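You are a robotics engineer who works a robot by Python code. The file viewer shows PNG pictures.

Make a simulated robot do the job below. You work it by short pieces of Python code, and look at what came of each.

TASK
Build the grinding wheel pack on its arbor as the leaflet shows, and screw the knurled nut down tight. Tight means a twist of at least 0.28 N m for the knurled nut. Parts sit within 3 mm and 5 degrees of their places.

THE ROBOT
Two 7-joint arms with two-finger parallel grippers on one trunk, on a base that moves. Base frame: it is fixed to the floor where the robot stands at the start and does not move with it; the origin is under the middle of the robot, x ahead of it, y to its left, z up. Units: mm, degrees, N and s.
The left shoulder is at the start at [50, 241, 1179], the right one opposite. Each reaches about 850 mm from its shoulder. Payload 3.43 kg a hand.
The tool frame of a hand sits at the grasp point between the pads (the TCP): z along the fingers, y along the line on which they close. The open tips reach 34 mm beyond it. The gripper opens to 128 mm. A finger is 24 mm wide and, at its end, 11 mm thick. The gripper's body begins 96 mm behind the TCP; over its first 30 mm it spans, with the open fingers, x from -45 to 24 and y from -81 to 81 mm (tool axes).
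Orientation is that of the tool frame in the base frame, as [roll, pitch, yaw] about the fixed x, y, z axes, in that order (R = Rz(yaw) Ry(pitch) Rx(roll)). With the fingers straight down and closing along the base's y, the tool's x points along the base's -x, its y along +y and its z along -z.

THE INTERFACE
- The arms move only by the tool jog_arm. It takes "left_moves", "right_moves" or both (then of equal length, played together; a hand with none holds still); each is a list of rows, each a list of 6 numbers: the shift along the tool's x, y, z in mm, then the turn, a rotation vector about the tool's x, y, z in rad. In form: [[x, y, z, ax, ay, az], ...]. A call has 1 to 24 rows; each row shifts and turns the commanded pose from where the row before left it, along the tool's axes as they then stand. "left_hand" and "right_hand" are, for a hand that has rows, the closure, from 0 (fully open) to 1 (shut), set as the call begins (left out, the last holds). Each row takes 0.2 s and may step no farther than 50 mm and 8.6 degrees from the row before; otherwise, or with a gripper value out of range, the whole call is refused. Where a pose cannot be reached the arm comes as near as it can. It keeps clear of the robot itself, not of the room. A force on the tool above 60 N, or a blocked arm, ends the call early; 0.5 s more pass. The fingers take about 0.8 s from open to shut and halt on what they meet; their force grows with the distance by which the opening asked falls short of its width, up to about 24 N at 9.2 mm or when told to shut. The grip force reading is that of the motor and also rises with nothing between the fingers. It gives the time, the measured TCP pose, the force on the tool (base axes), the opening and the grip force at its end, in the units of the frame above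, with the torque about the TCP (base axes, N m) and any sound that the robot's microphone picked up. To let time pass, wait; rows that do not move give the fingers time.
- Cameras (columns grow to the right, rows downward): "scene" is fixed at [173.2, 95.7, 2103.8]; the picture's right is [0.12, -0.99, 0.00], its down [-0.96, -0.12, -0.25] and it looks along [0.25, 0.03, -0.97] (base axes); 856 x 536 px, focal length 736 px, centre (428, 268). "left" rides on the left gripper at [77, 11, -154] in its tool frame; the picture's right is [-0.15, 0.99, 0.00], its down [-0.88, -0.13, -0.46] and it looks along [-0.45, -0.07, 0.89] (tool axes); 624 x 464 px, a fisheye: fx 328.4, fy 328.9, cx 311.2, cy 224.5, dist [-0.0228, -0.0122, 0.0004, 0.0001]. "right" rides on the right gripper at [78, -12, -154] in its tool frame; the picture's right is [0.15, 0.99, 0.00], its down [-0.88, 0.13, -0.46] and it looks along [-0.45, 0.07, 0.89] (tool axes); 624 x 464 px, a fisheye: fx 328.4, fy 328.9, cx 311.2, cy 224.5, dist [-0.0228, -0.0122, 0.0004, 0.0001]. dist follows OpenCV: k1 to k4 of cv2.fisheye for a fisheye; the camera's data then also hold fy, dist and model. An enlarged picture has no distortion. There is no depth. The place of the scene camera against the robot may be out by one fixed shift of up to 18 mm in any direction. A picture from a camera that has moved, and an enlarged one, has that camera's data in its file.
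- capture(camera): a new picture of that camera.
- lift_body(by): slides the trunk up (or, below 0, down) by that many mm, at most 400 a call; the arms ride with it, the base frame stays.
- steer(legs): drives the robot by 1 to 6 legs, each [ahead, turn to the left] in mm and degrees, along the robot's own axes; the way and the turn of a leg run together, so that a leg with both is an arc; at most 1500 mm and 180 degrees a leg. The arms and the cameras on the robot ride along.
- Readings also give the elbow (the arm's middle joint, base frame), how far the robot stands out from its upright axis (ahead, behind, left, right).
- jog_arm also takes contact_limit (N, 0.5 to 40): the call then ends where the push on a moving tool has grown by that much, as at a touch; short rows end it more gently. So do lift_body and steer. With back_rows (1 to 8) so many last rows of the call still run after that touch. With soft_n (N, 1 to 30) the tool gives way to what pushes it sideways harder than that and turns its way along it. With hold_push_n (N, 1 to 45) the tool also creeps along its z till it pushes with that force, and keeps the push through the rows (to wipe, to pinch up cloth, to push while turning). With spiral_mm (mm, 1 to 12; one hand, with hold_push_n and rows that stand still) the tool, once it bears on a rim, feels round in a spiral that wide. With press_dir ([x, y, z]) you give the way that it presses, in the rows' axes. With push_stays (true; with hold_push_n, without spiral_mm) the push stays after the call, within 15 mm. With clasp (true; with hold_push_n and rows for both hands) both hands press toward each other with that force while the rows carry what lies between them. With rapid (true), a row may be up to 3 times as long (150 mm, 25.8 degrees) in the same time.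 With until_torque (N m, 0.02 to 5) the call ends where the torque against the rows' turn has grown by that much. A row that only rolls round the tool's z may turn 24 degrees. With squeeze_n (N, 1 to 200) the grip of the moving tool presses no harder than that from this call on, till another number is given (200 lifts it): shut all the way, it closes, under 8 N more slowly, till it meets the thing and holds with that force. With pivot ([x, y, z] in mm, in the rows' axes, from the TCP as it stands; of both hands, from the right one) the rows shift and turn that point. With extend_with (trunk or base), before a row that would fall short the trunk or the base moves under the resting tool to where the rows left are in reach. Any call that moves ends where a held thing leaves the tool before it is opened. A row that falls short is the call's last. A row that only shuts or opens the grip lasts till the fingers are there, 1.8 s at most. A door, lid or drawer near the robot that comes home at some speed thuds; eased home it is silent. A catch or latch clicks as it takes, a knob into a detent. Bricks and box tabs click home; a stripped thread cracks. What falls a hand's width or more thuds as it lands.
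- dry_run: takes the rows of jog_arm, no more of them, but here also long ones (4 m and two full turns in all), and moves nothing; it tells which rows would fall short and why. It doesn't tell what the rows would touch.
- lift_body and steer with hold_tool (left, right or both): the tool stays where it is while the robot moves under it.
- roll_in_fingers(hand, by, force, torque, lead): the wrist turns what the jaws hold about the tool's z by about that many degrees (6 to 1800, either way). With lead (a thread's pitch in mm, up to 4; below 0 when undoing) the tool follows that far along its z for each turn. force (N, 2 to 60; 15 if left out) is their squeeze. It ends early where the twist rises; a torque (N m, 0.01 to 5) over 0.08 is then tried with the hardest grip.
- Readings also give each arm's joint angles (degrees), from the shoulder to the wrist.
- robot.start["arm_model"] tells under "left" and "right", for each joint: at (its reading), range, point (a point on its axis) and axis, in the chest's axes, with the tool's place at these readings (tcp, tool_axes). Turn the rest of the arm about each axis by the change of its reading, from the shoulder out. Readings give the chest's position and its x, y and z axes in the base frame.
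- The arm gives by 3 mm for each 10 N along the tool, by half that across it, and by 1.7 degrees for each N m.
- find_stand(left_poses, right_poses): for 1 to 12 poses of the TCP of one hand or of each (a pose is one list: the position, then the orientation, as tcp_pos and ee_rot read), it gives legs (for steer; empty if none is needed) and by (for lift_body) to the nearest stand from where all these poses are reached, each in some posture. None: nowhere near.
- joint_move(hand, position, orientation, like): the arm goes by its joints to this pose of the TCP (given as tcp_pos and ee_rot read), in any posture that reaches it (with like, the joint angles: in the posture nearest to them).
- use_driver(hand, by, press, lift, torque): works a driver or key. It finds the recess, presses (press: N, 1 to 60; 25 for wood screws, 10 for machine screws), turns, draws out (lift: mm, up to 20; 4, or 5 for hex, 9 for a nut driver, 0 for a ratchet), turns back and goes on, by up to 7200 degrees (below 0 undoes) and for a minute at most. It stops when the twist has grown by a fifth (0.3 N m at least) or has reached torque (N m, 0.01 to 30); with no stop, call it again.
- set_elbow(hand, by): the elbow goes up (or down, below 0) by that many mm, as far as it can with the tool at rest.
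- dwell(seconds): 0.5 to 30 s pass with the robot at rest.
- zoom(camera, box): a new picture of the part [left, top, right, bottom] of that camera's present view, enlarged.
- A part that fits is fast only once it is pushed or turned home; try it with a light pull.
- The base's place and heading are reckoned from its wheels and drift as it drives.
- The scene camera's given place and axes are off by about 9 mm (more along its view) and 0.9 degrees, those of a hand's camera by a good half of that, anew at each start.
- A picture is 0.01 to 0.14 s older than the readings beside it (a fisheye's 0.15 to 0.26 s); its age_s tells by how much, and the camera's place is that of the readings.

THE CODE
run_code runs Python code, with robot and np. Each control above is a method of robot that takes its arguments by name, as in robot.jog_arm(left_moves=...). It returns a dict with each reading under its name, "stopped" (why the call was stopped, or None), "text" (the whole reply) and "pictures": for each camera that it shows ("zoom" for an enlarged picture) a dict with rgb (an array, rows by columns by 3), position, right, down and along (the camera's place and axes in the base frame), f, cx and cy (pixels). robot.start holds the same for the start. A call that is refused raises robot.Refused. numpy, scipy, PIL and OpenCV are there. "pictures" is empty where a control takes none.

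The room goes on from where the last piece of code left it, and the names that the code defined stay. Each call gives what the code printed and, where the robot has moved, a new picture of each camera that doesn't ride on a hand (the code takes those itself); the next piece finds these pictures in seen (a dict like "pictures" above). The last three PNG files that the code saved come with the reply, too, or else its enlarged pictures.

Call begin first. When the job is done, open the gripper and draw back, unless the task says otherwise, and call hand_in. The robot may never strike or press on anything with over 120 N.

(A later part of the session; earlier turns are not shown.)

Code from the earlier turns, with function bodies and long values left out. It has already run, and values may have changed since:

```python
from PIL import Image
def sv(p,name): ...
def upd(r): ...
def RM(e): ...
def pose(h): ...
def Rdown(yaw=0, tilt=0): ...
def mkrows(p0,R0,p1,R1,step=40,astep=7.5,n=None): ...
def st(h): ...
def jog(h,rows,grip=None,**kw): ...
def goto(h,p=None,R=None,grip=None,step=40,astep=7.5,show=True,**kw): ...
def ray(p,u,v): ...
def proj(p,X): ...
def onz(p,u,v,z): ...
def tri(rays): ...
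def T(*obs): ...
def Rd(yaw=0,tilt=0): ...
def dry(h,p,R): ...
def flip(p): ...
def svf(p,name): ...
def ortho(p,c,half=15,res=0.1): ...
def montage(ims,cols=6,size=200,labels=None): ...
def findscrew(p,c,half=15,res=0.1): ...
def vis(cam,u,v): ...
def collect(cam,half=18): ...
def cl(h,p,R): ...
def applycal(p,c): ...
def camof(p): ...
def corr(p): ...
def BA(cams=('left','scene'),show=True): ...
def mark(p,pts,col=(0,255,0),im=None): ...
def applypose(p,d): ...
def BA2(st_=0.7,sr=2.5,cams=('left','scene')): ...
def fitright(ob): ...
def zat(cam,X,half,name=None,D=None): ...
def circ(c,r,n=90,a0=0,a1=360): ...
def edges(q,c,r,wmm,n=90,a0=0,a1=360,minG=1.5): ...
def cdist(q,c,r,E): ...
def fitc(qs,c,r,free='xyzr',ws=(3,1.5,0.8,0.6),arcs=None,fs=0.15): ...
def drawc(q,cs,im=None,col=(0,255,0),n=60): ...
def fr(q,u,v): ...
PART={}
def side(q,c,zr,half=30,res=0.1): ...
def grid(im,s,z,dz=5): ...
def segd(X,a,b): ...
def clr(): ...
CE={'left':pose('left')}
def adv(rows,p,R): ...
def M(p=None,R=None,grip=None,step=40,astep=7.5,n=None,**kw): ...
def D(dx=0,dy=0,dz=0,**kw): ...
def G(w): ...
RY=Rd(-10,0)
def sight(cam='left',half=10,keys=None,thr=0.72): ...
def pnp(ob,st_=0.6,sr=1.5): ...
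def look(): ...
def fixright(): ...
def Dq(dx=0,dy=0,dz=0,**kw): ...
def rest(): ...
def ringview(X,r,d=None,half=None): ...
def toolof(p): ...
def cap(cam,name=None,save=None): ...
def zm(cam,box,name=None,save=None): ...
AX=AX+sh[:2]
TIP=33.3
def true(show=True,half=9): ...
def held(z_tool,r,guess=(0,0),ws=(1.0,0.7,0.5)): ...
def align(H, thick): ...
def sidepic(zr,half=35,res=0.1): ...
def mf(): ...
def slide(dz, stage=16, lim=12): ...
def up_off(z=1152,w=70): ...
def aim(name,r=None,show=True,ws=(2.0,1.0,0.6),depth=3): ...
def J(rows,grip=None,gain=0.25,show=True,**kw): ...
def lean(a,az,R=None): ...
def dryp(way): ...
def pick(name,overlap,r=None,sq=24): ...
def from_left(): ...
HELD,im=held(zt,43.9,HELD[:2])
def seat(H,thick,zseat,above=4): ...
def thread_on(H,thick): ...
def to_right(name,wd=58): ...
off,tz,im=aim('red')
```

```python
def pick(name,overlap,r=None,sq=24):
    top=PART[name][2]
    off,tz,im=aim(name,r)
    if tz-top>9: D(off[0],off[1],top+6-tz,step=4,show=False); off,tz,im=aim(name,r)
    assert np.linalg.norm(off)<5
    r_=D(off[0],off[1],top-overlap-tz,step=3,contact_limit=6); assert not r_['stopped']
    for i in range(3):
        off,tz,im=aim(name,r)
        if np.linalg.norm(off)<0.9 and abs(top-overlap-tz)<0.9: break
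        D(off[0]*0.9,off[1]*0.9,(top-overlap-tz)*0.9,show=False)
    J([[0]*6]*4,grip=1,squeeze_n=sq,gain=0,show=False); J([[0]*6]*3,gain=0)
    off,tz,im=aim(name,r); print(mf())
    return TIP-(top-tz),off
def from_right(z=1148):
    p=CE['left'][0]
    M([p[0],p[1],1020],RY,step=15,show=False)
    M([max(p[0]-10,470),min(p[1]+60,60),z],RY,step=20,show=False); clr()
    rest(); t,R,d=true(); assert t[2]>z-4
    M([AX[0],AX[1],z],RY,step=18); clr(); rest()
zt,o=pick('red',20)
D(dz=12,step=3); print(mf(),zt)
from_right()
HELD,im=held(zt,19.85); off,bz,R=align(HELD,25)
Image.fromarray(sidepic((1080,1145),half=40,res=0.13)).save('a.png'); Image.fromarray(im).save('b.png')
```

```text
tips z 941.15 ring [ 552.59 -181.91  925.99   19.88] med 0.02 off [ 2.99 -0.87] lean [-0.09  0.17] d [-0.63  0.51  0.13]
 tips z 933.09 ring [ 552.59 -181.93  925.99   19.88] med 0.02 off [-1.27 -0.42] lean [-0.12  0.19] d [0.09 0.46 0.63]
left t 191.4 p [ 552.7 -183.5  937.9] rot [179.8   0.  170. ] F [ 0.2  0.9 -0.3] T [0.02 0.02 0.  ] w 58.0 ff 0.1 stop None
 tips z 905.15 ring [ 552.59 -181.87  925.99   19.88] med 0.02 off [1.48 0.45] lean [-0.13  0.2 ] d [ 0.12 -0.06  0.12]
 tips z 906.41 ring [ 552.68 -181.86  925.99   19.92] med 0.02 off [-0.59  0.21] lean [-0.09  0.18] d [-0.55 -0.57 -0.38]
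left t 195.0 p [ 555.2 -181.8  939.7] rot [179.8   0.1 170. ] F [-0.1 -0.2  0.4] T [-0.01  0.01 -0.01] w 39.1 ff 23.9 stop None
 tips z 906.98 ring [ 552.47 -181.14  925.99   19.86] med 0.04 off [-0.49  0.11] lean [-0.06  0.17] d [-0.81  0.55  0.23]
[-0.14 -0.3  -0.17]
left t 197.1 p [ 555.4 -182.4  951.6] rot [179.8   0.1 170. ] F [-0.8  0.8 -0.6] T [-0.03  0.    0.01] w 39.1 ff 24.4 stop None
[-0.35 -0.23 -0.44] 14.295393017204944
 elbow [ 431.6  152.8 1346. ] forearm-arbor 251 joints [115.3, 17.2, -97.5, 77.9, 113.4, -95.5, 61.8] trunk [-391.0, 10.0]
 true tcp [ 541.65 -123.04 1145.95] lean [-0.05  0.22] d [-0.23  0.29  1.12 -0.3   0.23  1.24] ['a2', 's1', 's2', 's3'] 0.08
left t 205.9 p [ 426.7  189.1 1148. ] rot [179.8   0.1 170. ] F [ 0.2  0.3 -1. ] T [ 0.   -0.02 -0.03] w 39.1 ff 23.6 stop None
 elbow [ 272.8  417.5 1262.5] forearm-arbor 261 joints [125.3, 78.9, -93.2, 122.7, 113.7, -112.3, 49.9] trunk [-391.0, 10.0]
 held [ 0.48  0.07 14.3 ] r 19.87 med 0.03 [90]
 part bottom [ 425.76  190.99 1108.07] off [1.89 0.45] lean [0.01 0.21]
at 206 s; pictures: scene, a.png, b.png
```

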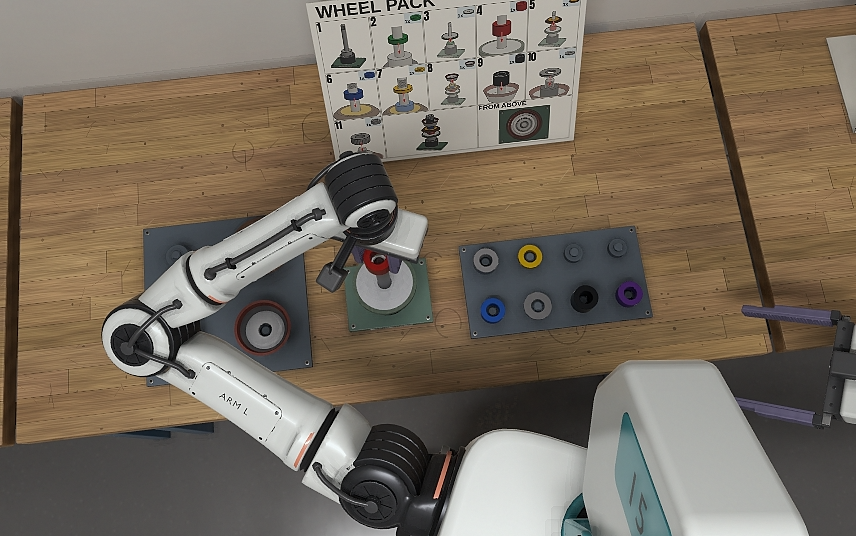

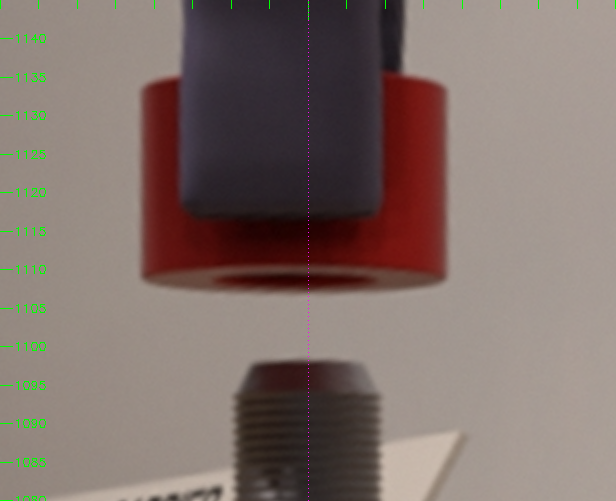

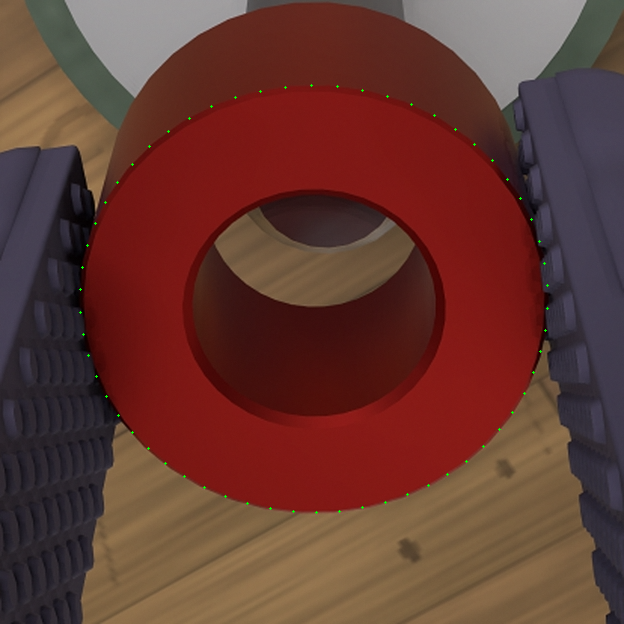

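```python
thread_on(HELD,25)
bz=seat(HELD,25,977.2)
Image.fromarray(sidepic((945,1020),half=60,res=0.13)).save('a.png')
```

```text
part bottom [ 425.76  190.99 1108.07] off [1.89 0.45] lean [0.01 0.21]
 part bottom [ 427.56  191.18 1102.14] off [0.09 0.27] lean [-0.03  0.2 ]
left t 210.4 p [ 430.3  190.7 1124.5] rot [179.8   0.  170. ] F [-0.1  0.1 -1.2] T [ 0.    0.01 -0.01] w 39.1 ff 23.7 stop None
 part bottom [ 428.18  191.54 1085.35] off [-0.53 -0.1 ] lean [-0.02  0.2 ]
  F before [ 0.16 -0.25 -0.49] -> z [429.3, 190.1, 1109.3] F [-0.3, 0.4, -0.5] None
  F before [-0.56 -0.28 -0.84] -> z [429.5, 190.5, 1093.0] F [-2.4, 0.4, 0.5] None
  F before [-2.72 -0.29  0.14] -> z [428.0, 190.1, 1077.7] F [3.0, -0.4, 0.4] None
  F before [ 2.19  0.12 -0.59] -> z [428.6, 190.7, 1060.1] F [0.2, 0.0, -1.0] None
  F before [-0.43 -0.28 -0.65] -> z [430.0, 190.9, 1044.5] F [-1.9, -0.9, -0.9] None
  F before [-2.27 -0.49 -0.16] -> z [429.6, 191.7, 1027.2] F [-1.1, -2.7, 0.6] None
  F before [-1.01 -2.32 -0.17] -> z [429.7, 191.4, 1020.3] F [-0.4, 0.1, -0.6] None
 part bottom [427.59 191.94 981.38] off [ 0.06 -0.49] lean [0.03 0.18]
left t 225.4 p [ 429.1  191.5 1017.8] rot [179.8   0.  170. ] F [-0.5  0.2  0.2] T [-0.01 -0.01 -0.01] w 39.1 ff 23.9 stop None
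[ 0.11  0.39 -0.29]
 part bottom [428.04 191.69 977.99] off [-0.39 -0.24] lean [0.03 0.17]
at 226 s; pictures: scene, a.png
```

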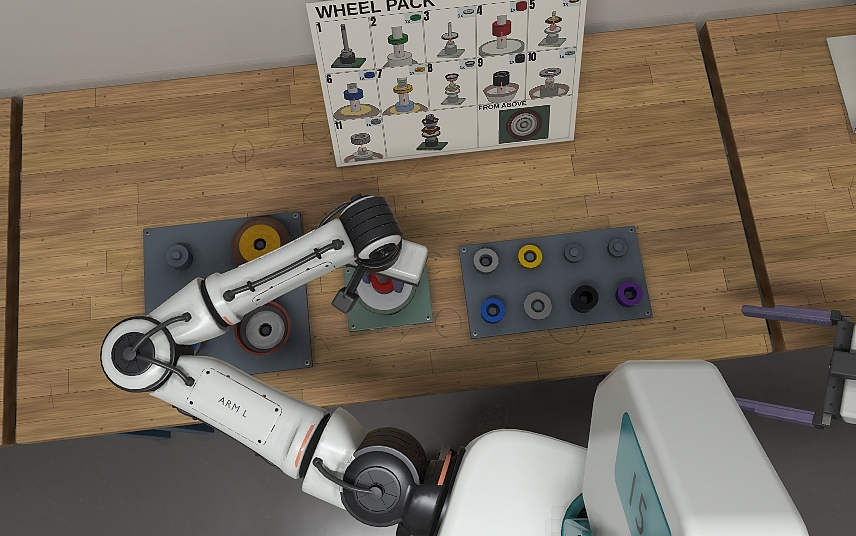

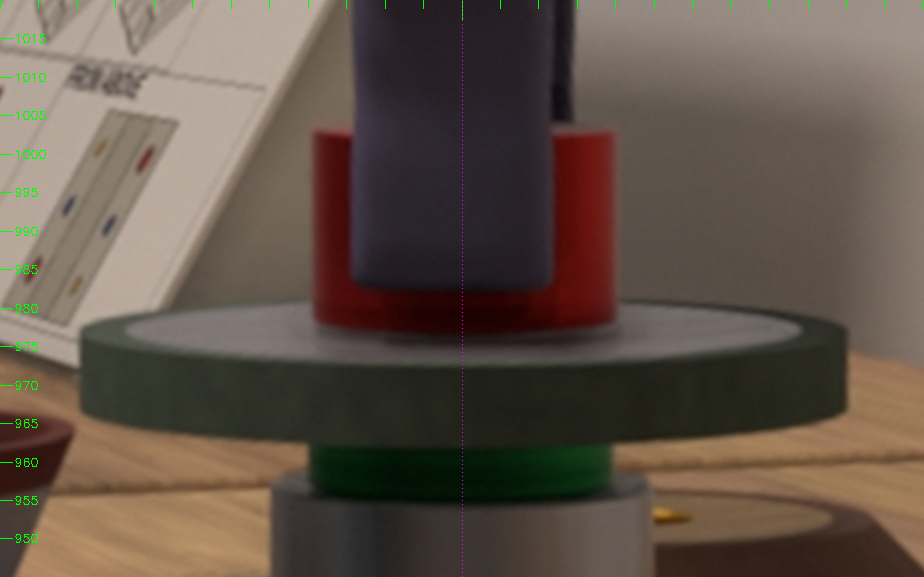

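```python
D(dz=-2,step=0.7,contact_limit=4); print(mf())
J([[0]*6]*4,grip=G(56),gain=0)
up_off(1147,60); clr()
Image.fromarray(sidepic((945,1020),half=60,res=0.13)).save('a.png')
def to_left(x,wd,zh):
    M([470,205,1146],RY,grip=G(60),step=20,show=False)
    M([510,225,1140],RY,step=20,show=False)
    M([512,285,1085],RY,step=25,show=False)
    M([490,390,1045],RY,step=30,show=False); clr()
    M([x[0],x[1],1025],RY,grip=G(wd),step=25,show=False); clr()
    M([x[0],x[1],zh],RY,step=12); clr()
to_left(PART['brown_top'],122,978)
off,tz,im=aim('brown_top'); Image.fromarray(im).save('b.png')
```

```text
left t 227.2 p [ 428.8  190.9 1015.2] rot [179.8   0.  170. ] F [-0.2 -0.4  0.6] T [ 0.01 -0.02  0.01] w 39.1 ff 23.9 stop stopped in row 3 (left hand): the force on the tool changed by as much as was asked; the commanded pose now lies on the row's line, as far along as the tool got
  >> ["stopped in row 3 (left hand): the force on the tool changed by as much as was asked; the commanded pose now lies on the row's line, as far along as the tool got"]
[-0.02  0.02  0.05]
left t 228.8 p [ 428.8  190.9 1015.2] rot [179.8   0.  170. ] F [-0.3  0.6  0.4] T [ 0.01  0.   -0.01] w 55.9 ff 0.0 stop None
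left t 230.8 p [ 430.7  190.6 1147.8] rot [179.8   0.  169.9] F [-0.2 -0.1  0. ] T [ 0.01 -0.01  0.  ] w 60.0 ff 0.0 stop None
 elbow [ 279.   417.3 1258.3] forearm-arbor 258 joints [119.2, 78.6, -86.8, 122.0, 113.0, -113.5, 49.9] trunk [-389.0, 12.0]
 elbow [ 202.2  444.3 1210.1] forearm-arbor 271 joints [108.1, 95.5, -94.5, 97.6, 90.2, -103.7, 3.9] trunk [-389.0, 12.0]
 elbow [ 187.7  447.6 1207. ] forearm-arbor 273 joints [106.1, 98.8, -95.7, 97.6, 89.2, -100.5, 0.5] trunk [-389.0, 12.0]
left t 237.5 p [478.7 410.  977.4] rot [-179.8   -0.2  169.9] F [0.4 0.5 0.7] T [-0.01  0.02 -0.01] w 122.4 ff 0.0 stop None
 elbow [ 182.6  445.7 1209. ] forearm-arbor 252 joints [101.5, 99.5, -100.2, 98.3, 88.5, -91.6, 0.5] trunk [-389.0, 12.0]
 tips z 944.32 ring [478.72 409.77 925.48  33.89] med 0.02 off [ 0.55 -0.11] lean [-0.23 -0.19] d [ 0.46 -0.16 -0.45]
at 238 s; pictures: scene, a.png, b.png
```

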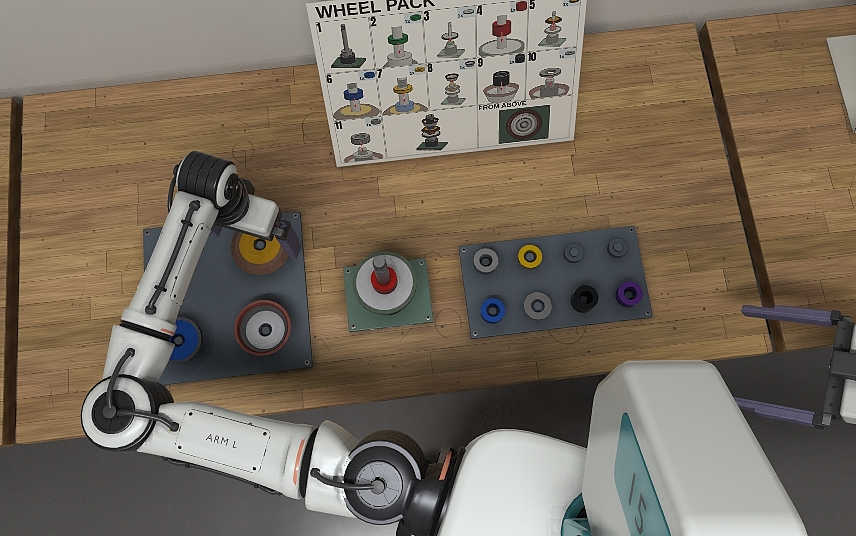

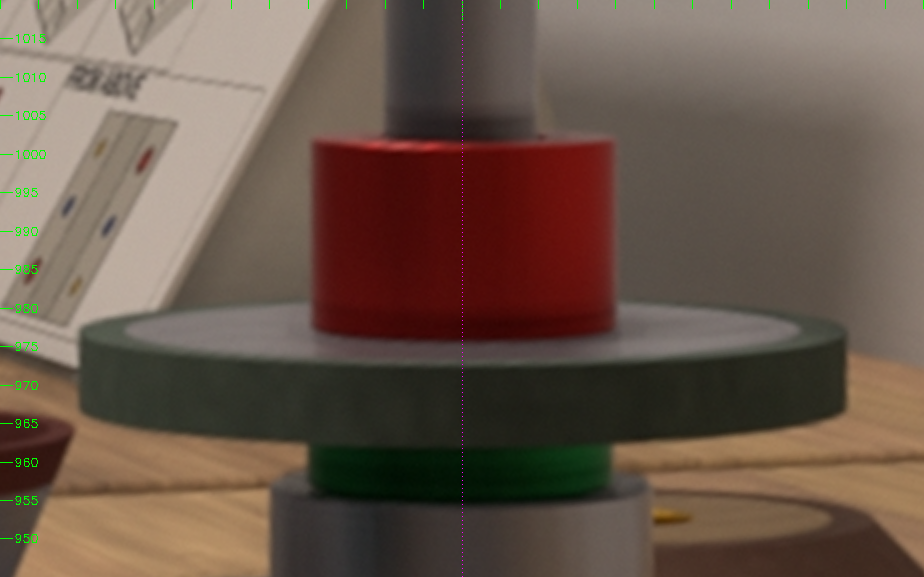

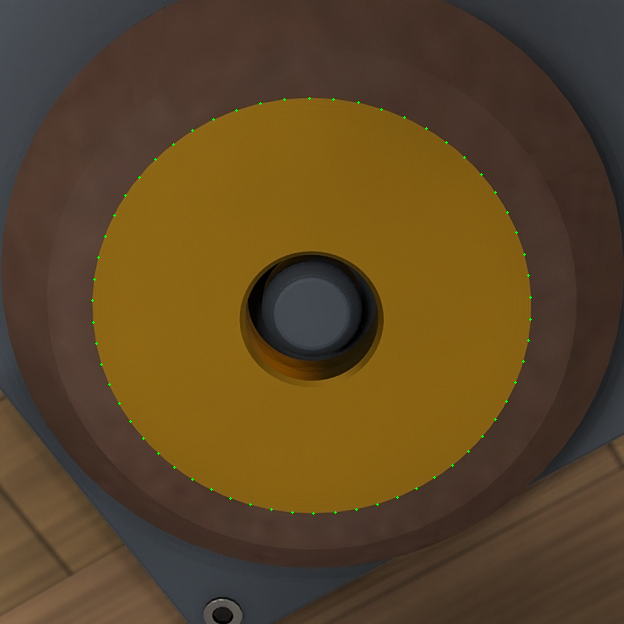

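```python
zt,o=pick('brown_top',17)
D(dz=12,step=3); D(dz=25,step=8); print(mf(),zt)
HELD,im=held(zt,33.9); Image.fromarray(im).save('a.png')
t,R,d=true(); a=zat('right',t+R@HELD,70); svf(a,'b.png')
```

```text
tips z 944.48 ring [478.71 409.75 925.48  33.89] med 0.01 off [ 0.48 -0.06] lean [-0.18 -0.2 ] d [ 0.44 -0.22 -0.41]
 tips z 931.59 ring [478.68 409.71 925.48  33.89] med 0.03 off [ 0.22 -0.09] lean [-0.2  -0.18] d [-0.62 -0.18  1.05]
left t 242.1 p [479.8 411.1 941.4] rot [-179.8   -0.1  169.9] F [0.1 0.1 0.2] T [0.01 0.02 0.  ] w 122.4 ff 0.0 stop None
 tips z 908.68 ring [478.64 409.68 925.48  33.88] med 0.02 off [ 0.69 -0.93] lean [-0.18 -0.17] d [-0.28 -0.05 -0.36]
 tips z 908.72 ring [478.65 409.71 925.48  33.87] med 0.03 off [-0.45 -0.07] lean [-0.18 -0.19] d [-0.82 -0.82  0.85]
left t 245.6 p [480.  409.9 942. ] rot [179.8  -0.2 170.2] F [0.6 0.8 0.7] T [-0.05 -0.02  0.02] w 99.4 ff 24.0 stop None
 tips z 908.79 ring [478.7  409.65 925.48  33.9 ] med 0.03 off [-0.36  0.08] lean [-0.24  0.2 ] d [-0.89  0.85 -0.04]
[0.2  0.33 0.27]
left t 247.7 p [478.7 409.8 954.7] rot [179.8  -0.2 170.2] F [-0.2  0.2 -2.2] T [0.01 0.02 0.01] w 99.4 ff 23.9 stop None
left t 248.8 p [478.3 409.1 979.3] rot [179.8  -0.2 170.2] F [ 0.1  0.4 -2.1] T [ 0.01 -0.02 -0.01] w 99.4 ff 23.7 stop None
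[ 0.28 -0.1  -2.09] 16.603278533273553
 held [ 0.44  0.01 16.61] r 33.85 med 0.03 [90]
 true tcp [479.1  409.69 978.28] lean [-0.3   0.22] d [-0.79  0.15  1.1   1.5  -0.87 -0.32] ['w2', 'a0', 'a1', 'a2', 's1'] 0.04
at 249 s; pictures: scene, a.png, b.png
```

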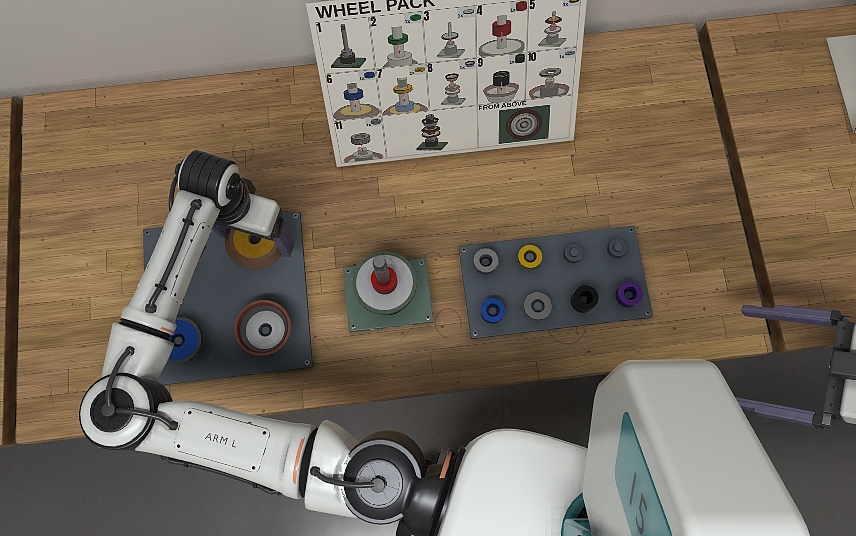

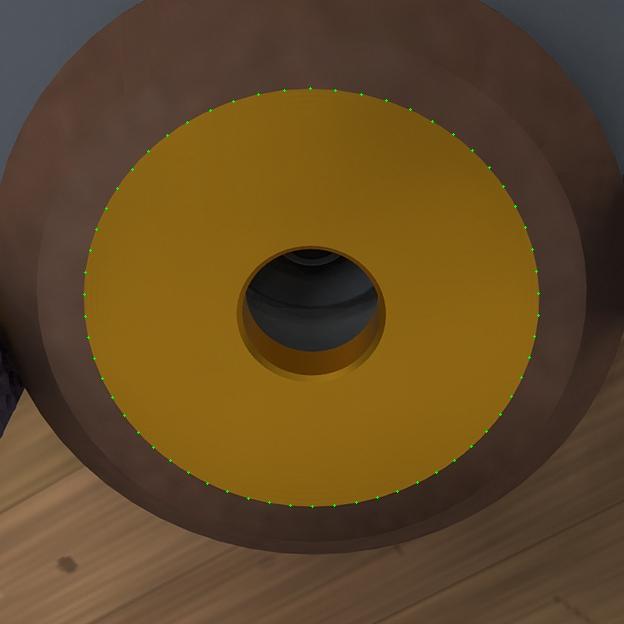

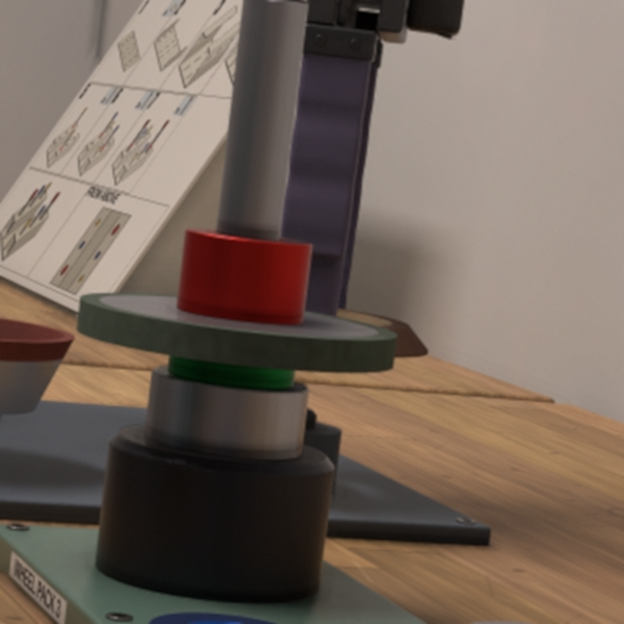

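```python
from_left()
HELD,im=held(zt,33.9,HELD[:2]); off,bz,R=align(HELD,10)
Image.fromarray(sidepic((1080,1140),half=60,res=0.13)).save('a.png')
a=zm('scene',[530,0,590,40]); sv(a,'b.png')
```

```text
elbow [ 266.3  426.6 1232.2] forearm-arbor 240 joints [102.8, 83.3, -85.0, 104.0, 96.0, -106.7, 23.6] trunk [-391.0, 10.0]
 elbow [ 305.6  400.  1259.9] forearm-arbor 256 joints [109.6, 73.3, -83.3, 101.9, 101.6, -113.5, 33.3] trunk [-391.0, 10.0]
 true tcp [ 519.36  230.01 1148.6 ] lean [ 0.01 -0.18] d [-1.74 -0.12  0.59 -0.31  0.54  1.4 ] ['w2', 'w3', 'a1', 'a2', 's0', 's1', 's2', 's3'] 0.07
left t 257.4 p [ 427.4  192.6 1145.8] rot [179.9   0.3 169.8] F [ 0.5  0.7 -1.3] T [-0.02 -0.01  0.  ] w 99.4 ff 23.9 stop None
 elbow [ 276.8  420.2 1253.1] forearm-arbor 257 joints [111.1, 79.8, -78.8, 123.4, 111.8, -113.8, 50.0] trunk [-391.0, 10.0]
 held [ 0.37 -0.   16.6 ] r 33.93 med 0.02 [90]
 part bottom [ 426.55  193.29 1119.12] off [ 1.1  -1.84] lean [ 0.26 -0.07]
at 258 s; pictures: scene, a.png, b.png
```

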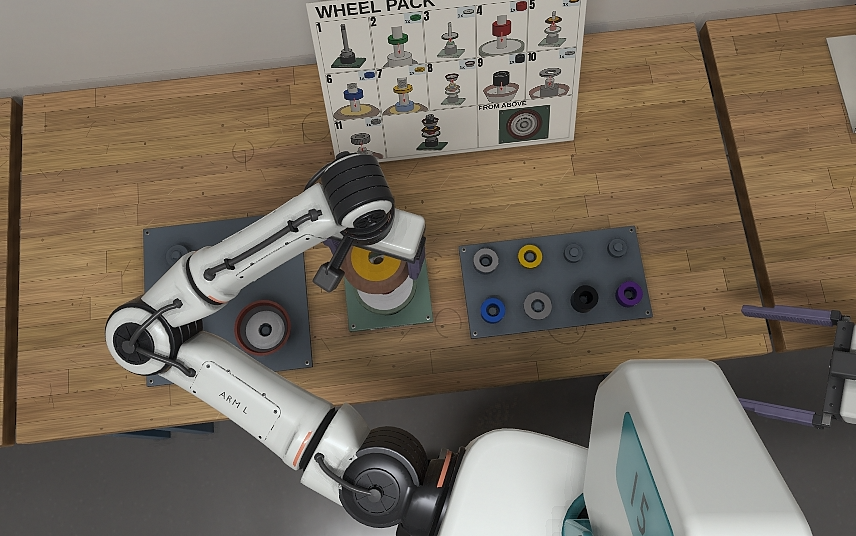

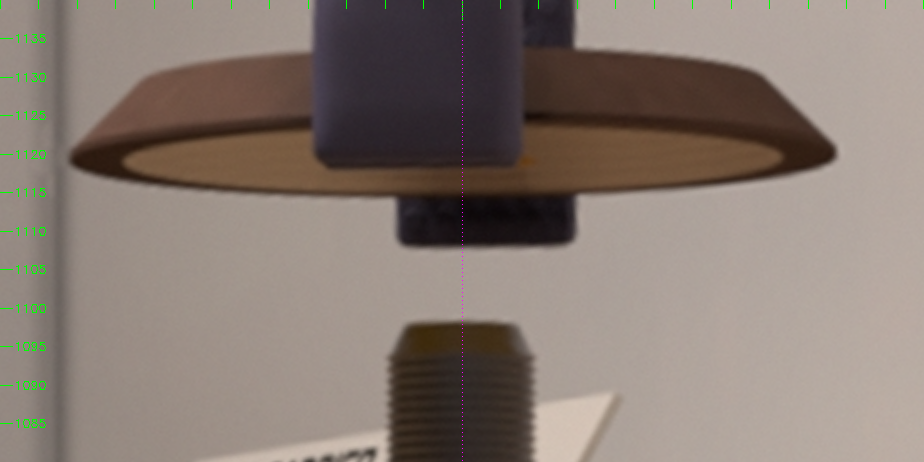

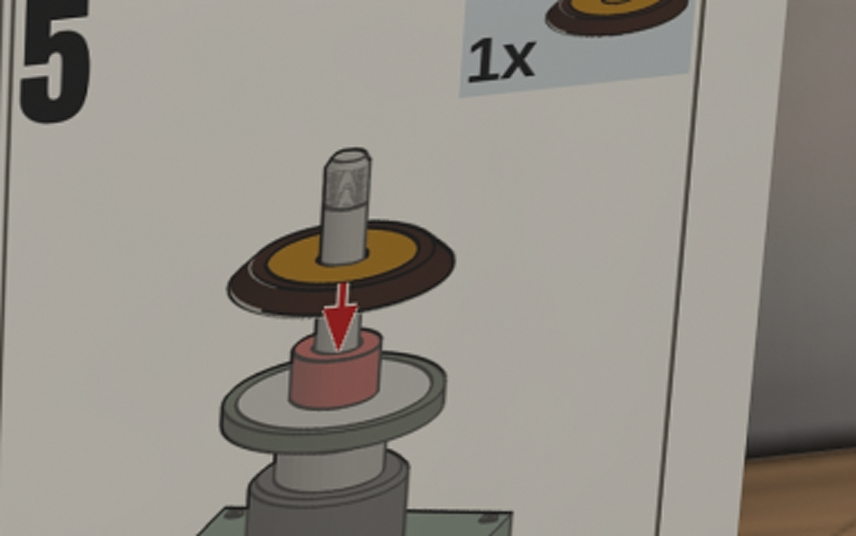

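```python
def seat(H,thick,zseat,above=4):
    rest(); off,bz,R=align(H,thick)
    ok=slide(bz-zseat-above); assert ok
    F=mf(); off,bz,R=align(H,thick); c=np.clip(F[:2]*0.17,-1.5,1.5)*(np.abs(F[:2])>1.0)
    r=D(c[0],c[1],zseat-bz-2.5,step=0.7,contact_limit=4); print(mf()); off,bz,R=align(H,thick)
    return bz
thread_on(HELD,10)
bz=seat(HELD,10,1002.2)
Image.fromarray(sidepic((950,1030),half=60,res=0.13)).save('a.png')
```

```text
part bottom [ 426.55  193.29 1119.12] off [ 1.1  -1.84] lean [ 0.26 -0.07]
 part bottom [ 427.34  190.61 1102.8 ] off [0.31 0.84] lean [ 0.25 -0.05]
left t 262.6 p [ 429.5  191.6 1113. ] rot [180.    0.3 169.8] F [-0.9 -0.7 -1.4] T [-0.01  0.02 -0.02] w 99.4 ff 24.3 stop None
 part bottom [ 428.13  191.66 1085.6 ] off [-0.48 -0.22] lean [ 0.23 -0.06]
  F before [-0.73 -0.41 -2.06] -> z [428.3, 191.3, 1096.8] F [0.8, -0.5, -1.4] None
  F before [ 0.67 -0.28 -1.61] -> z [428.3, 191.8, 1080.5] F [1.8, -0.6, -1.3] None
  F before [ 2.36 -1.19 -1.24] -> z [429.0, 191.0, 1064.2] F [-0.3, 1.5, 0.0] None
  F before [-0.61  1.84 -2.06] -> z [429.1, 191.0, 1048.3] F [-2.4, 1.8, -1.6] None
  F before [-2.15  1.45 -1.59] -> z [427.9, 190.6, 1032.4] F [0.1, 0.9, -1.1] None
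 part bottom [ 428.11  191.62 1006.4 ] off [-0.46 -0.18] lean [ 0.25 -0.09]
left t 274.8 p [ 429.7  191.3 1029. ] rot [-180.     0.2  169.8] F [-0.4  0.   0.5] T [-0.02 -0.01 -0.01] w 99.4 ff 23.7 stop stopped in row 10 (left hand): the force on the tool changed by as much as was asked; the commanded pose now lies on the row's line, as far along as the tool got
  >> ["stopped in row 10 (left hand): the force on the tool changed by as much as was asked; the commanded pose now lies on the row's line, as far along as the tool got"]
[0.4  0.42 0.43]
 part bottom [ 428.09  191.52 1002.26] off [-0.44 -0.08] lean [ 0.23 -0.12]
at 275 s; pictures: scene, a.png
```

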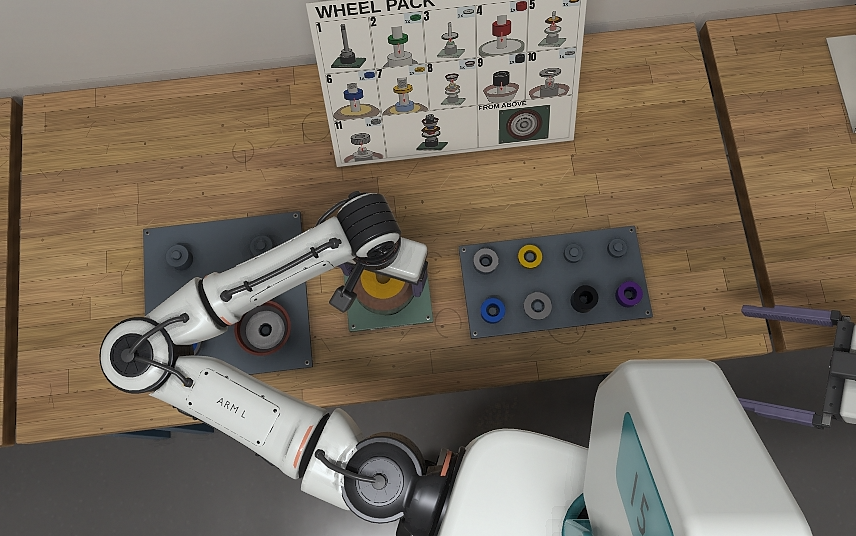

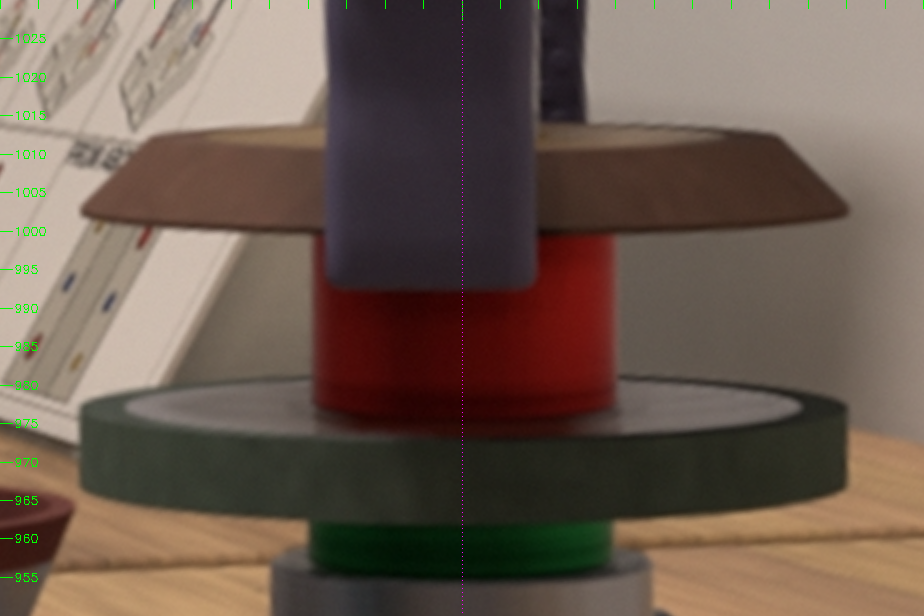

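```python
J([[0]*6]*4,grip=G(118),gain=0)
up_off(1147,118)
to_right('blue')
zt,o=pick('blue',11.5)
D(dz=12,step=3); print(mf(),zt)
from_right()
HELD,im=held(zt,19.85); off,bz,R=align(HELD,15)
Image.fromarray(sidepic((1080,1145),half=40,res=0.13)).save('a.png'); Image.fromarray(im).save('b.png')
```

```text
left t 276.6 p [ 429.7  191.3 1029. ] rot [-180.     0.2  169.8] F [-0.9 -0.4 -0.6] T [ 0.   -0.01  0.02] w 118.4 ff 0.1 stop None
left t 278.4 p [ 428.7  191.5 1146.7] rot [-179.9    0.3  169.7] F [ 0.1 -0.3 -1.5] T [-0.02  0.03 -0.03] w 118.4 ff 0.0 stop None
 elbow [ 400.7  312.1 1268.6] forearm-arbor 178 joints [101.6, 49.8, -89.0, 128.1, 102.0, -93.3, 80.6] trunk [-394.0, 7.0]
left t 283.0 p [416.6  17.7 966.2] rot [179.8  -0.1 170.3] F [-0.4  0.5  0.1] T [0.   0.02 0.  ] w 58.0 ff 0.0 stop None
 elbow [ 404.3  314.6 1223.8] forearm-arbor 118 joints [91.3, 50.5, -95.6, 129.8, 87.8, -86.1, 81.4] trunk [-394.0, 7.0]
 tips z 934.68 ring [417.26  16.33 915.83  19.85] med 0.08 off [ 1.15 -1.52] lean [-0.09  0.13] d [-1.07  0.32  0.44]
 tips z 921.25 ring [417.33  16.32 915.83  19.88] med 0.1 off [0.57 0.31] lean [-0.09  0.15] d [-0.66  0.26  0.92]
left t 286.9 p [418.7  14.6 937.4] rot [179.9  -0.1 170.1] F [-0.5 -0.1 -0.1] T [0.01 0.03 0.  ] w 58.0 ff 0.1 stop None
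 tips z 904.61 ring [417.22  16.35 915.83  19.9 ] med 0.07 off [-1.5   0.34] lean [-0.01  0.1 ] d [0.56 0.7  0.19]
 tips z 904.68 ring [417.2   16.4  915.83  19.86] med 0.08 off [-0.41  0.52] lean [0.03 0.12] d [ 0.5  -0.22  0.95]
left t 290.4 p [419.   15.2 938.9] rot [179.8   0.  170.3] F [ 0.   0.4 -0.1] T [-0.01  0.02  0.03] w 38.7 ff 23.8 stop None
 tips z 904.62 ring [417.29  15.97 915.83  19.67] med 0.09 off [-0.32  0.11] lean [0.03 0.12] d [ 0.42 -0.24  1.  ]
[ 0.08 -0.19  0.28]
left t 292.5 p [417.9  16.4 949.5] rot [180.    0.1 170.3] F [ 0.1 -0.1  0. ] T [ 0.    0.02 -0.03] w 38.7 ff 24.2 stop None
[-0.55 -0.03 -0.59] 22.09006698624914
 elbow [ 381.2  332.2 1287.6] forearm-arbor 227 joints [109.2, 53.6, -80.8, 113.6, 111.2, -107.3, 66.1] trunk [-392.0, 9.0]
 true tcp [ 467.28   61.56 1149.11] lean [-0.05 -0.04] d [-0.12  0.43  0.17  1.24 -0.24  0.54] ['w3', 'a2', 'a3', 's0', 's1', 's2', 's3'] 0.03
left t 299.0 p [ 428.3  191.2 1150. ] rot [-179.9   -0.1  170.1] F [ 0.2  0.3 -0.5] T [ 0.02 -0.01  0.  ] w 38.7 ff 23.2 stop None
 elbow [ 282.6  414.9 1247.9] forearm-arbor 255 joints [109.1, 78.9, -75.7, 122.3, 112.4, -115.2, 50.9] trunk [-392.0, 9.0]
 held [ 0.44  0.05 22.09] r 19.93 med 0.03 [88]
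 part bottom [ 427.08  192.61 1112.07] off [ 0.57 -1.17] lean [-0.05 -0.01]
at 299 s; pictures: scene, a.png, b.png
```

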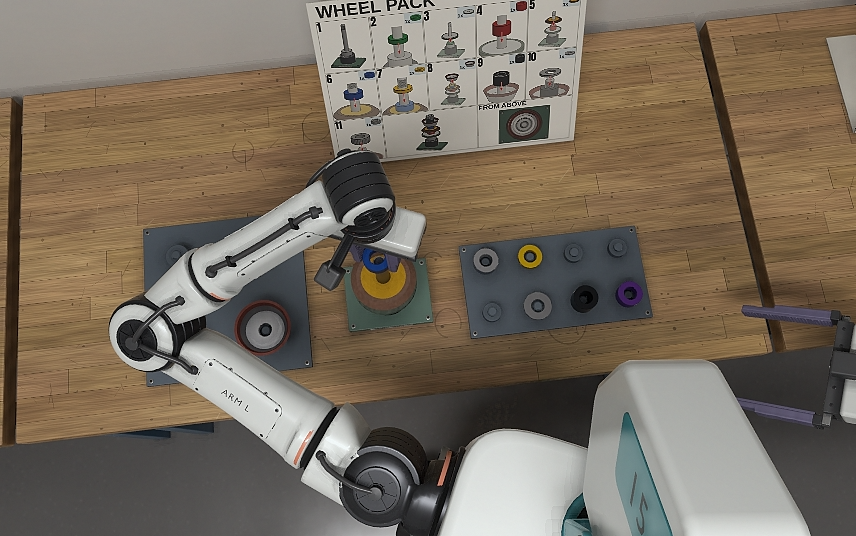

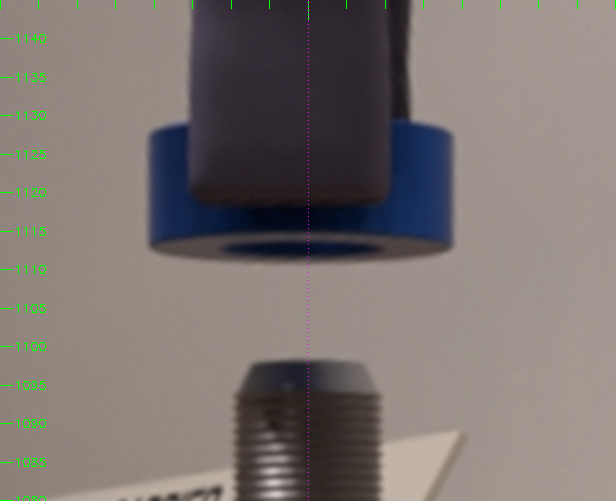

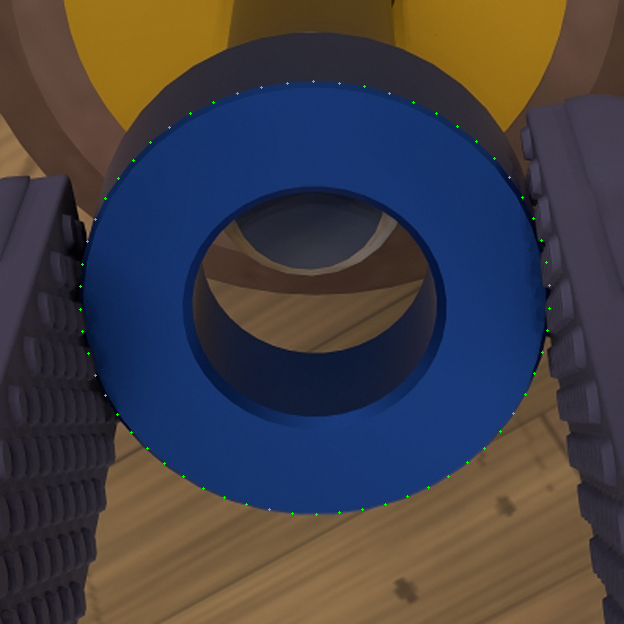

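```python
thread_on(HELD,15)
bz=seat(HELD,15,1012.2)
assert bz<1014
J([[0]*6]*4,grip=G(56),gain=0)
up_off(1146,58)
Image.fromarray(sidepic((950,1045),half=60,res=0.14)).save('a.png')
to_right('yellow')
zt,o=pick('yellow',6.5)
D(dz=12,step=3); print(mf(),zt)
from_right(1146)
HELD,im=held(zt,19.85); off,bz,R=align(HELD,8)
Image.fromarray(sidepic((1080,1145),half=40,res=0.13)).save('b.png'); Image.fromarray(im).save('c.png')
```

```text
part bottom [ 427.08  192.61 1112.07] off [ 0.57 -1.17] lean [-0.05 -0.01]
 part bottom [ 427.59  191.18 1101.91] off [0.06 0.26] lean [-0.08 -0.02]
left t 303.4 p [ 428.8  189.3 1121. ] rot [179.8   0.  170.2] F [-0.3  3.5  0.8] T [ 0.11 -0.04 -0.03] w 38.7 ff 23.9 stop None
 part bottom [ 427.81  190.89 1084.67] off [-0.16  0.55] lean [-0.07  0.16]
  F before [0.3  2.87 0.33] -> z [429.3, 190.2, 1107.2] F [0.1, 0.7, -0.7] None
  F before [ 0.03  0.43 -0.55] -> z [429.1, 190.2, 1091.8] F [-0.1, 0.2, -0.8] None
  F before [ 0.12  0.03 -0.43] -> z [429.0, 189.9, 1074.2] F [-0.5, 3.8, 1.0] None
  F before [-0.66  4.56  0.73] -> z [429.8, 191.0, 1057.7] F [-1.0, 1.4, -0.5] None
  F before [-0.61  2.31 -0.06] -> z [429.5, 190.6, 1054.2] F [1.0, 0.1, -0.4] None
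 part bottom [ 427.75  191.06 1016.86] off [-0.11  0.39] lean [-0.05 -0.05]
left t 316.0 p [ 427.9  190.7 1049.3] rot [180.   -0.1 170.2] F [0.2 0.6 0.8] T [ 0.02  0.   -0.02] w 38.7 ff 23.3 stop stopped in row 11 (left hand): the force on the tool changed by as much as was asked; the commanded pose now lies on the row's line, as far along as the tool got
  >> ["stopped in row 11 (left hand): the force on the tool changed by as much as was asked; the commanded pose now lies on the row's line, as far along as the tool got"]
[-0.08  0.32  0.37]
 part bottom [ 428.05  191.26 1011.61] off [-0.4   0.18] lean [-0.03 -0.03]
left t 317.9 p [ 427.9  190.7 1049.3] rot [180.   -0.1 170.2] F [-0.4  0.5  0. ] T [-0.01  0.02  0.01] w 55.7 ff 0.1 stop None
left t 319.5 p [ 427.6  191.2 1146.9] rot [-180.     0.2  170.2] F [-0.8  0.3 -0.5] T [ 0.    0.03 -0.02] w 57.7 ff 0.1 stop None
 elbow [ 434.5  251.3 1255.2] forearm-arbor 163 joints [98.2, 36.8, -88.5, 102.5, 97.8, -94.9, 67.6] trunk [-391.0, 10.0]
left t 324.4 p [516.9 -37.6 959.2] rot [179.9   0.  169.7] F [0.2 0.4 0.3] T [ 0.04 -0.01  0.03] w 57.7 ff 0.0 stop None
 elbow [ 438.6  253.9 1211.2] forearm-arbor 113 joints [88.9, 36.9, -92.9, 103.5, 88.2, -86.8, 68.2] trunk [-391.0, 10.0]
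 tips z 926.58 ring [516.76 -36.14 908.96  19.86] med 0.05 off [0.   0.76] lean [-0.01  0.02] d [-1.29 -0.56 -0.03]
 tips z 915.2 ring [516.7  -36.25 908.96  19.88] med 0.04 off [0.41 0.81] lean [-0.    0.02] d [-0.39  0.38  0.7 ]
left t 327.7 p [517.5 -34.  936.4] rot [180.    0.  169.7] F [ 0.6 -0.6 -0.3] T [-0.01 -0.01  0.04] w 57.7 ff 0.0 stop None
 tips z 903.96 ring [516.93 -36.21 908.96  19.73] med 0.05 off [ 0.61 -1.96] lean [-0.07  0.01] d [-0.94  1.48  0.89]
 tips z 901.96 ring [516.93 -36.29 908.96  19.72] med 0.04 off [1.49 0.27] lean [0.06 0.  ] d [ 0.13  0.11 -0.18]
 tips z 903.05 ring [516.77 -36.2  908.96  19.87] med 0.07 off [-1.54 -0.21] lean [-0.06  0.03] d [ 0.1  -0.14  0.02]
left t 332.7 p [518.2 -36.9 936.6] rot [180.    0.  169.7] F [ 0.1 -0.8 -0.4] T [0.04 0.02 0.01] w 38.6 ff 24.3 stop None
 tips z 903.0 ring [516.77 -36.17 908.96  19.89] med 0.05 off [-0.39  0.09] lean [0.02 0.03] d [ 0.56 -0.13  0.47]
[ 0.2  -0.19 -0.05]
left t 334.8 p [518.  -35.3 948.4] rot [180.    0.1 169.7] F [-0.7 -0.2 -0.2] T [-0.01  0.02 -0.02] w 38.6 ff 24.1 stop None
[ 0.28  0.23 -0.12] 27.348239959233908
 elbow [ 404.2  293.2 1298. ] forearm-arbor 221 joints [109.4, 44.7, -84.5, 103.2, 108.3, -105.0, 63.1] trunk [-391.0, 10.0]
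 true tcp [ 506.39   22.52 1146.26] lean [-0.01  0.  ] d [-0.53  0.17  0.79 -0.72 -1.15  0.76] ['w3', 'a2', 'a3', 's0', 's1', 's2', 's3'] 0.05
left t 341.7 p [ 426.3  191.6 1146.4] rot [-179.9    0.2  170.2] F [ 0.4 -1.  -1.4] T [ 0.02 -0.06 -0.03] w 38.6 ff 24.1 stop None
 elbow [ 281.1  416.7 1251.1] forearm-arbor 256 joints [111.0, 79.2, -77.5, 123.2, 112.9, -114.6, 51.4] trunk [-391.0, 10.0]
 held [ 0.14 -0.06 27.35] r 19.68 med 0.06 [83]
 part bottom [ 424.67  190.28 1112.05] off [2.98 1.17] lean [ 0.11 -0.13]
at 342 s; pictures: scene, a.png, b.png, c.png
```

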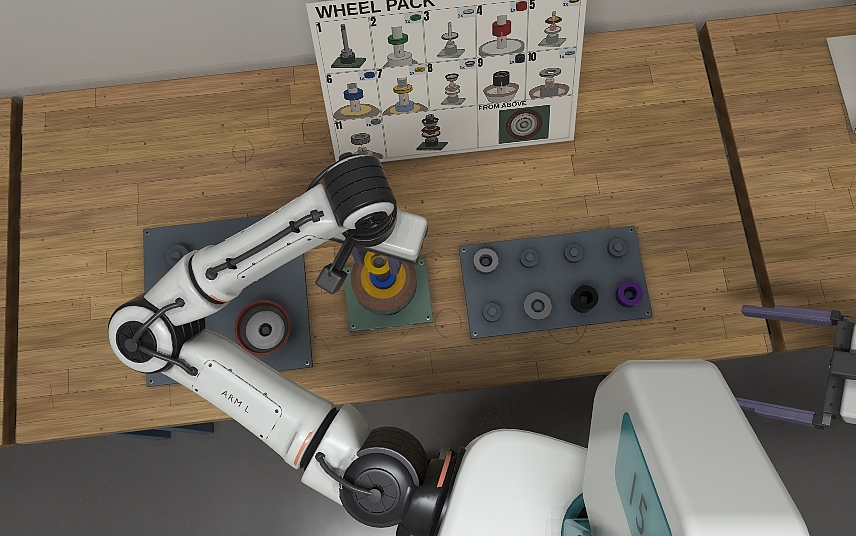

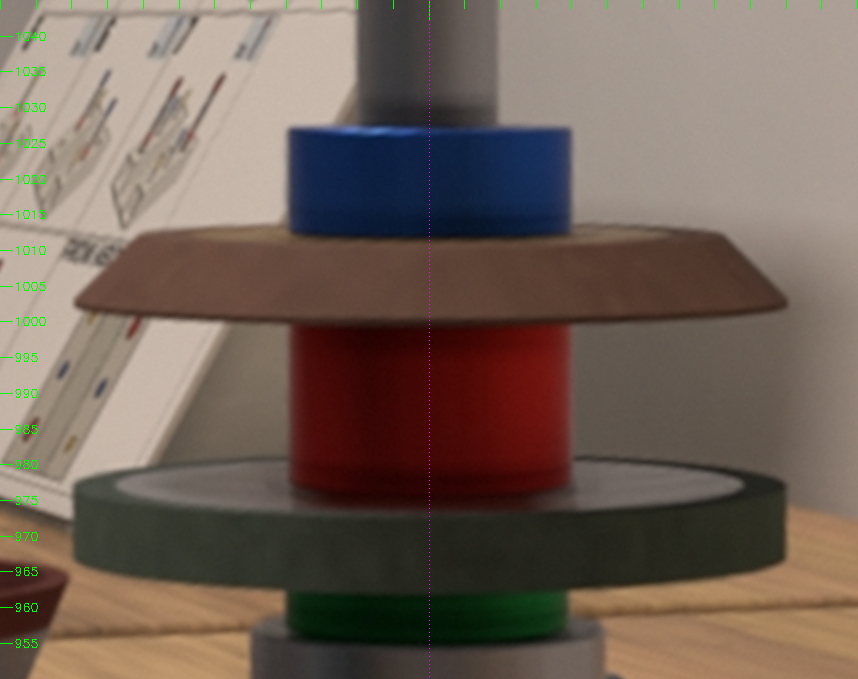

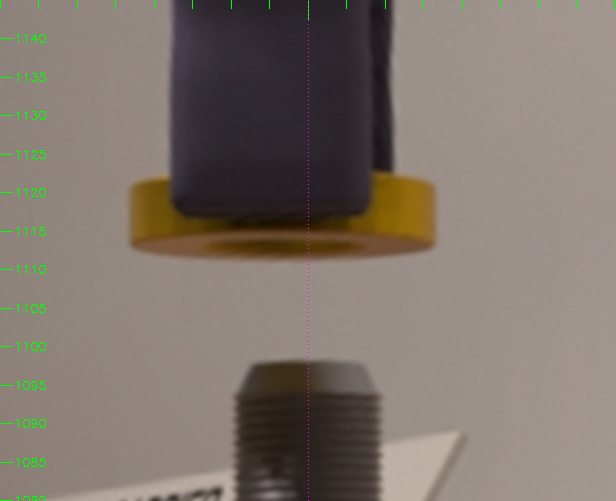

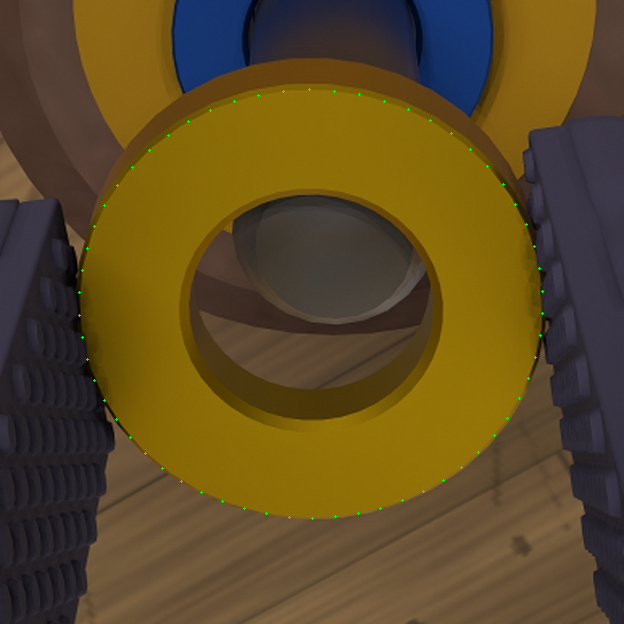

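```python
thread_on(HELD,8)
bz=seat(HELD,8,1027.2)
assert bz<1029
J([[0]*6]*4,grip=G(56),gain=0)
up_off(1146,58)
Image.fromarray(sidepic((960,1055),half=60,res=0.14)).save('a.png')
to_left(PART['cup'],112,1000)
off,tz,im=aim('cup'); Image.fromarray(im).save('b.png')
```

```text
part bottom [ 424.67  190.28 1112.05] off [2.98 1.17] lean [ 0.11 -0.13]
 part bottom [ 429.78  192.67 1101.85] off [-2.13 -1.22] lean [ 0.11 -0.12]
 part bottom [ 427.92  192.55 1101.97] off [-0.27 -1.1 ] lean [ 0.12 -0.14]
left t 347.1 p [ 428.7  191.9 1120.8] rot [-179.7    0.1  170.2] F [-0.7 -1.5  0.6] T [-0.06  0.    0.  ] w 38.6 ff 24.3 stop None
 part bottom [ 428.15  191.84 1085.43] off [-0.51 -0.4 ] lean [ 0.05 -0.23]
  F before [-1.17 -1.87 -0.2 ] -> z [427.9, 189.4, 1104.8] F [0.4, 3.0, -0.1] None
  F before [-0.29  2.41  0.23] -> z [429.9, 189.8, 1089.3] F [-0.1, -0.6, -0.3] None
  F before [-0.01 -0.23 -0.12] -> z [428.5, 190.4, 1073.8] F [0.5, -3.1, 0.1] None
  F before [ 0.54 -2.63  0.37] -> z [429.0, 191.5, 1066.1] F [2.2, 0.0, 0.4] None
 part bottom [ 427.78  191.54 1030.81] off [-0.13 -0.09] lean [ 0.22 -0.19]
left t 356.9 p [ 428.9  191.  1061.3] rot [-179.8    0.4  170.3] F [ 2.4 -0.4  1.8] T [-0.04 -0.11 -0.02] w 38.6 ff 24.1 stop None
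[ 2.43 -1.43  1.75]
 part bottom [ 427.54  191.34 1026.45] off [0.11 0.11] lean [ 0.4  -0.35]
left t 358.6 p [ 428.1  190.7 1059.6] rot [180.   -0.1 170.1] F [0.7 0.2 0.2] T [ 0.01 -0.01  0.02] w 55.6 ff 0.0 stop None
left t 360.1 p [ 429.   190.5 1148.5] rot [-179.9    0.2  170.3] F [ 0.7 -0.2  0.9] T [0.03 0.   0.02] w 57.8 ff 0.1 stop None
 elbow [ 199.3  443.2 1226.9] forearm-arbor 270 joints [90.2, 96.1, -80.3, 98.5, 91.4, -99.6, 3.9] trunk [-395.0, 6.0]
 elbow [  45.7  428.4 1209.5] forearm-arbor 263 joints [94.5, 125.2, -83.2, 128.0, 94.0, -99.6, 4.3] trunk [-395.0, 6.0]
left t 367.8 p [ 339.1  374.9 1000.2] rot [179.7   0.1 170.2] F [ 0.9  0.3 -0.6] T [ 0.   -0.01 -0.01] w 112.1 ff 0.0 stop None
 elbow [  46.3  431.5 1216.3] forearm-arbor 245 joints [93.0, 125.1, -88.0, 128.0, 91.2, -94.6, 4.9] trunk [-391.0, 10.0]
 tips z 967.14 ring [339.01 375.22 945.15  44.42] med 0.03 off [0.75 0.47] lean [0.17 0.25] d [-0.01  0.52  0.27]
at 368 s; pictures: scene, a.png, b.png
```

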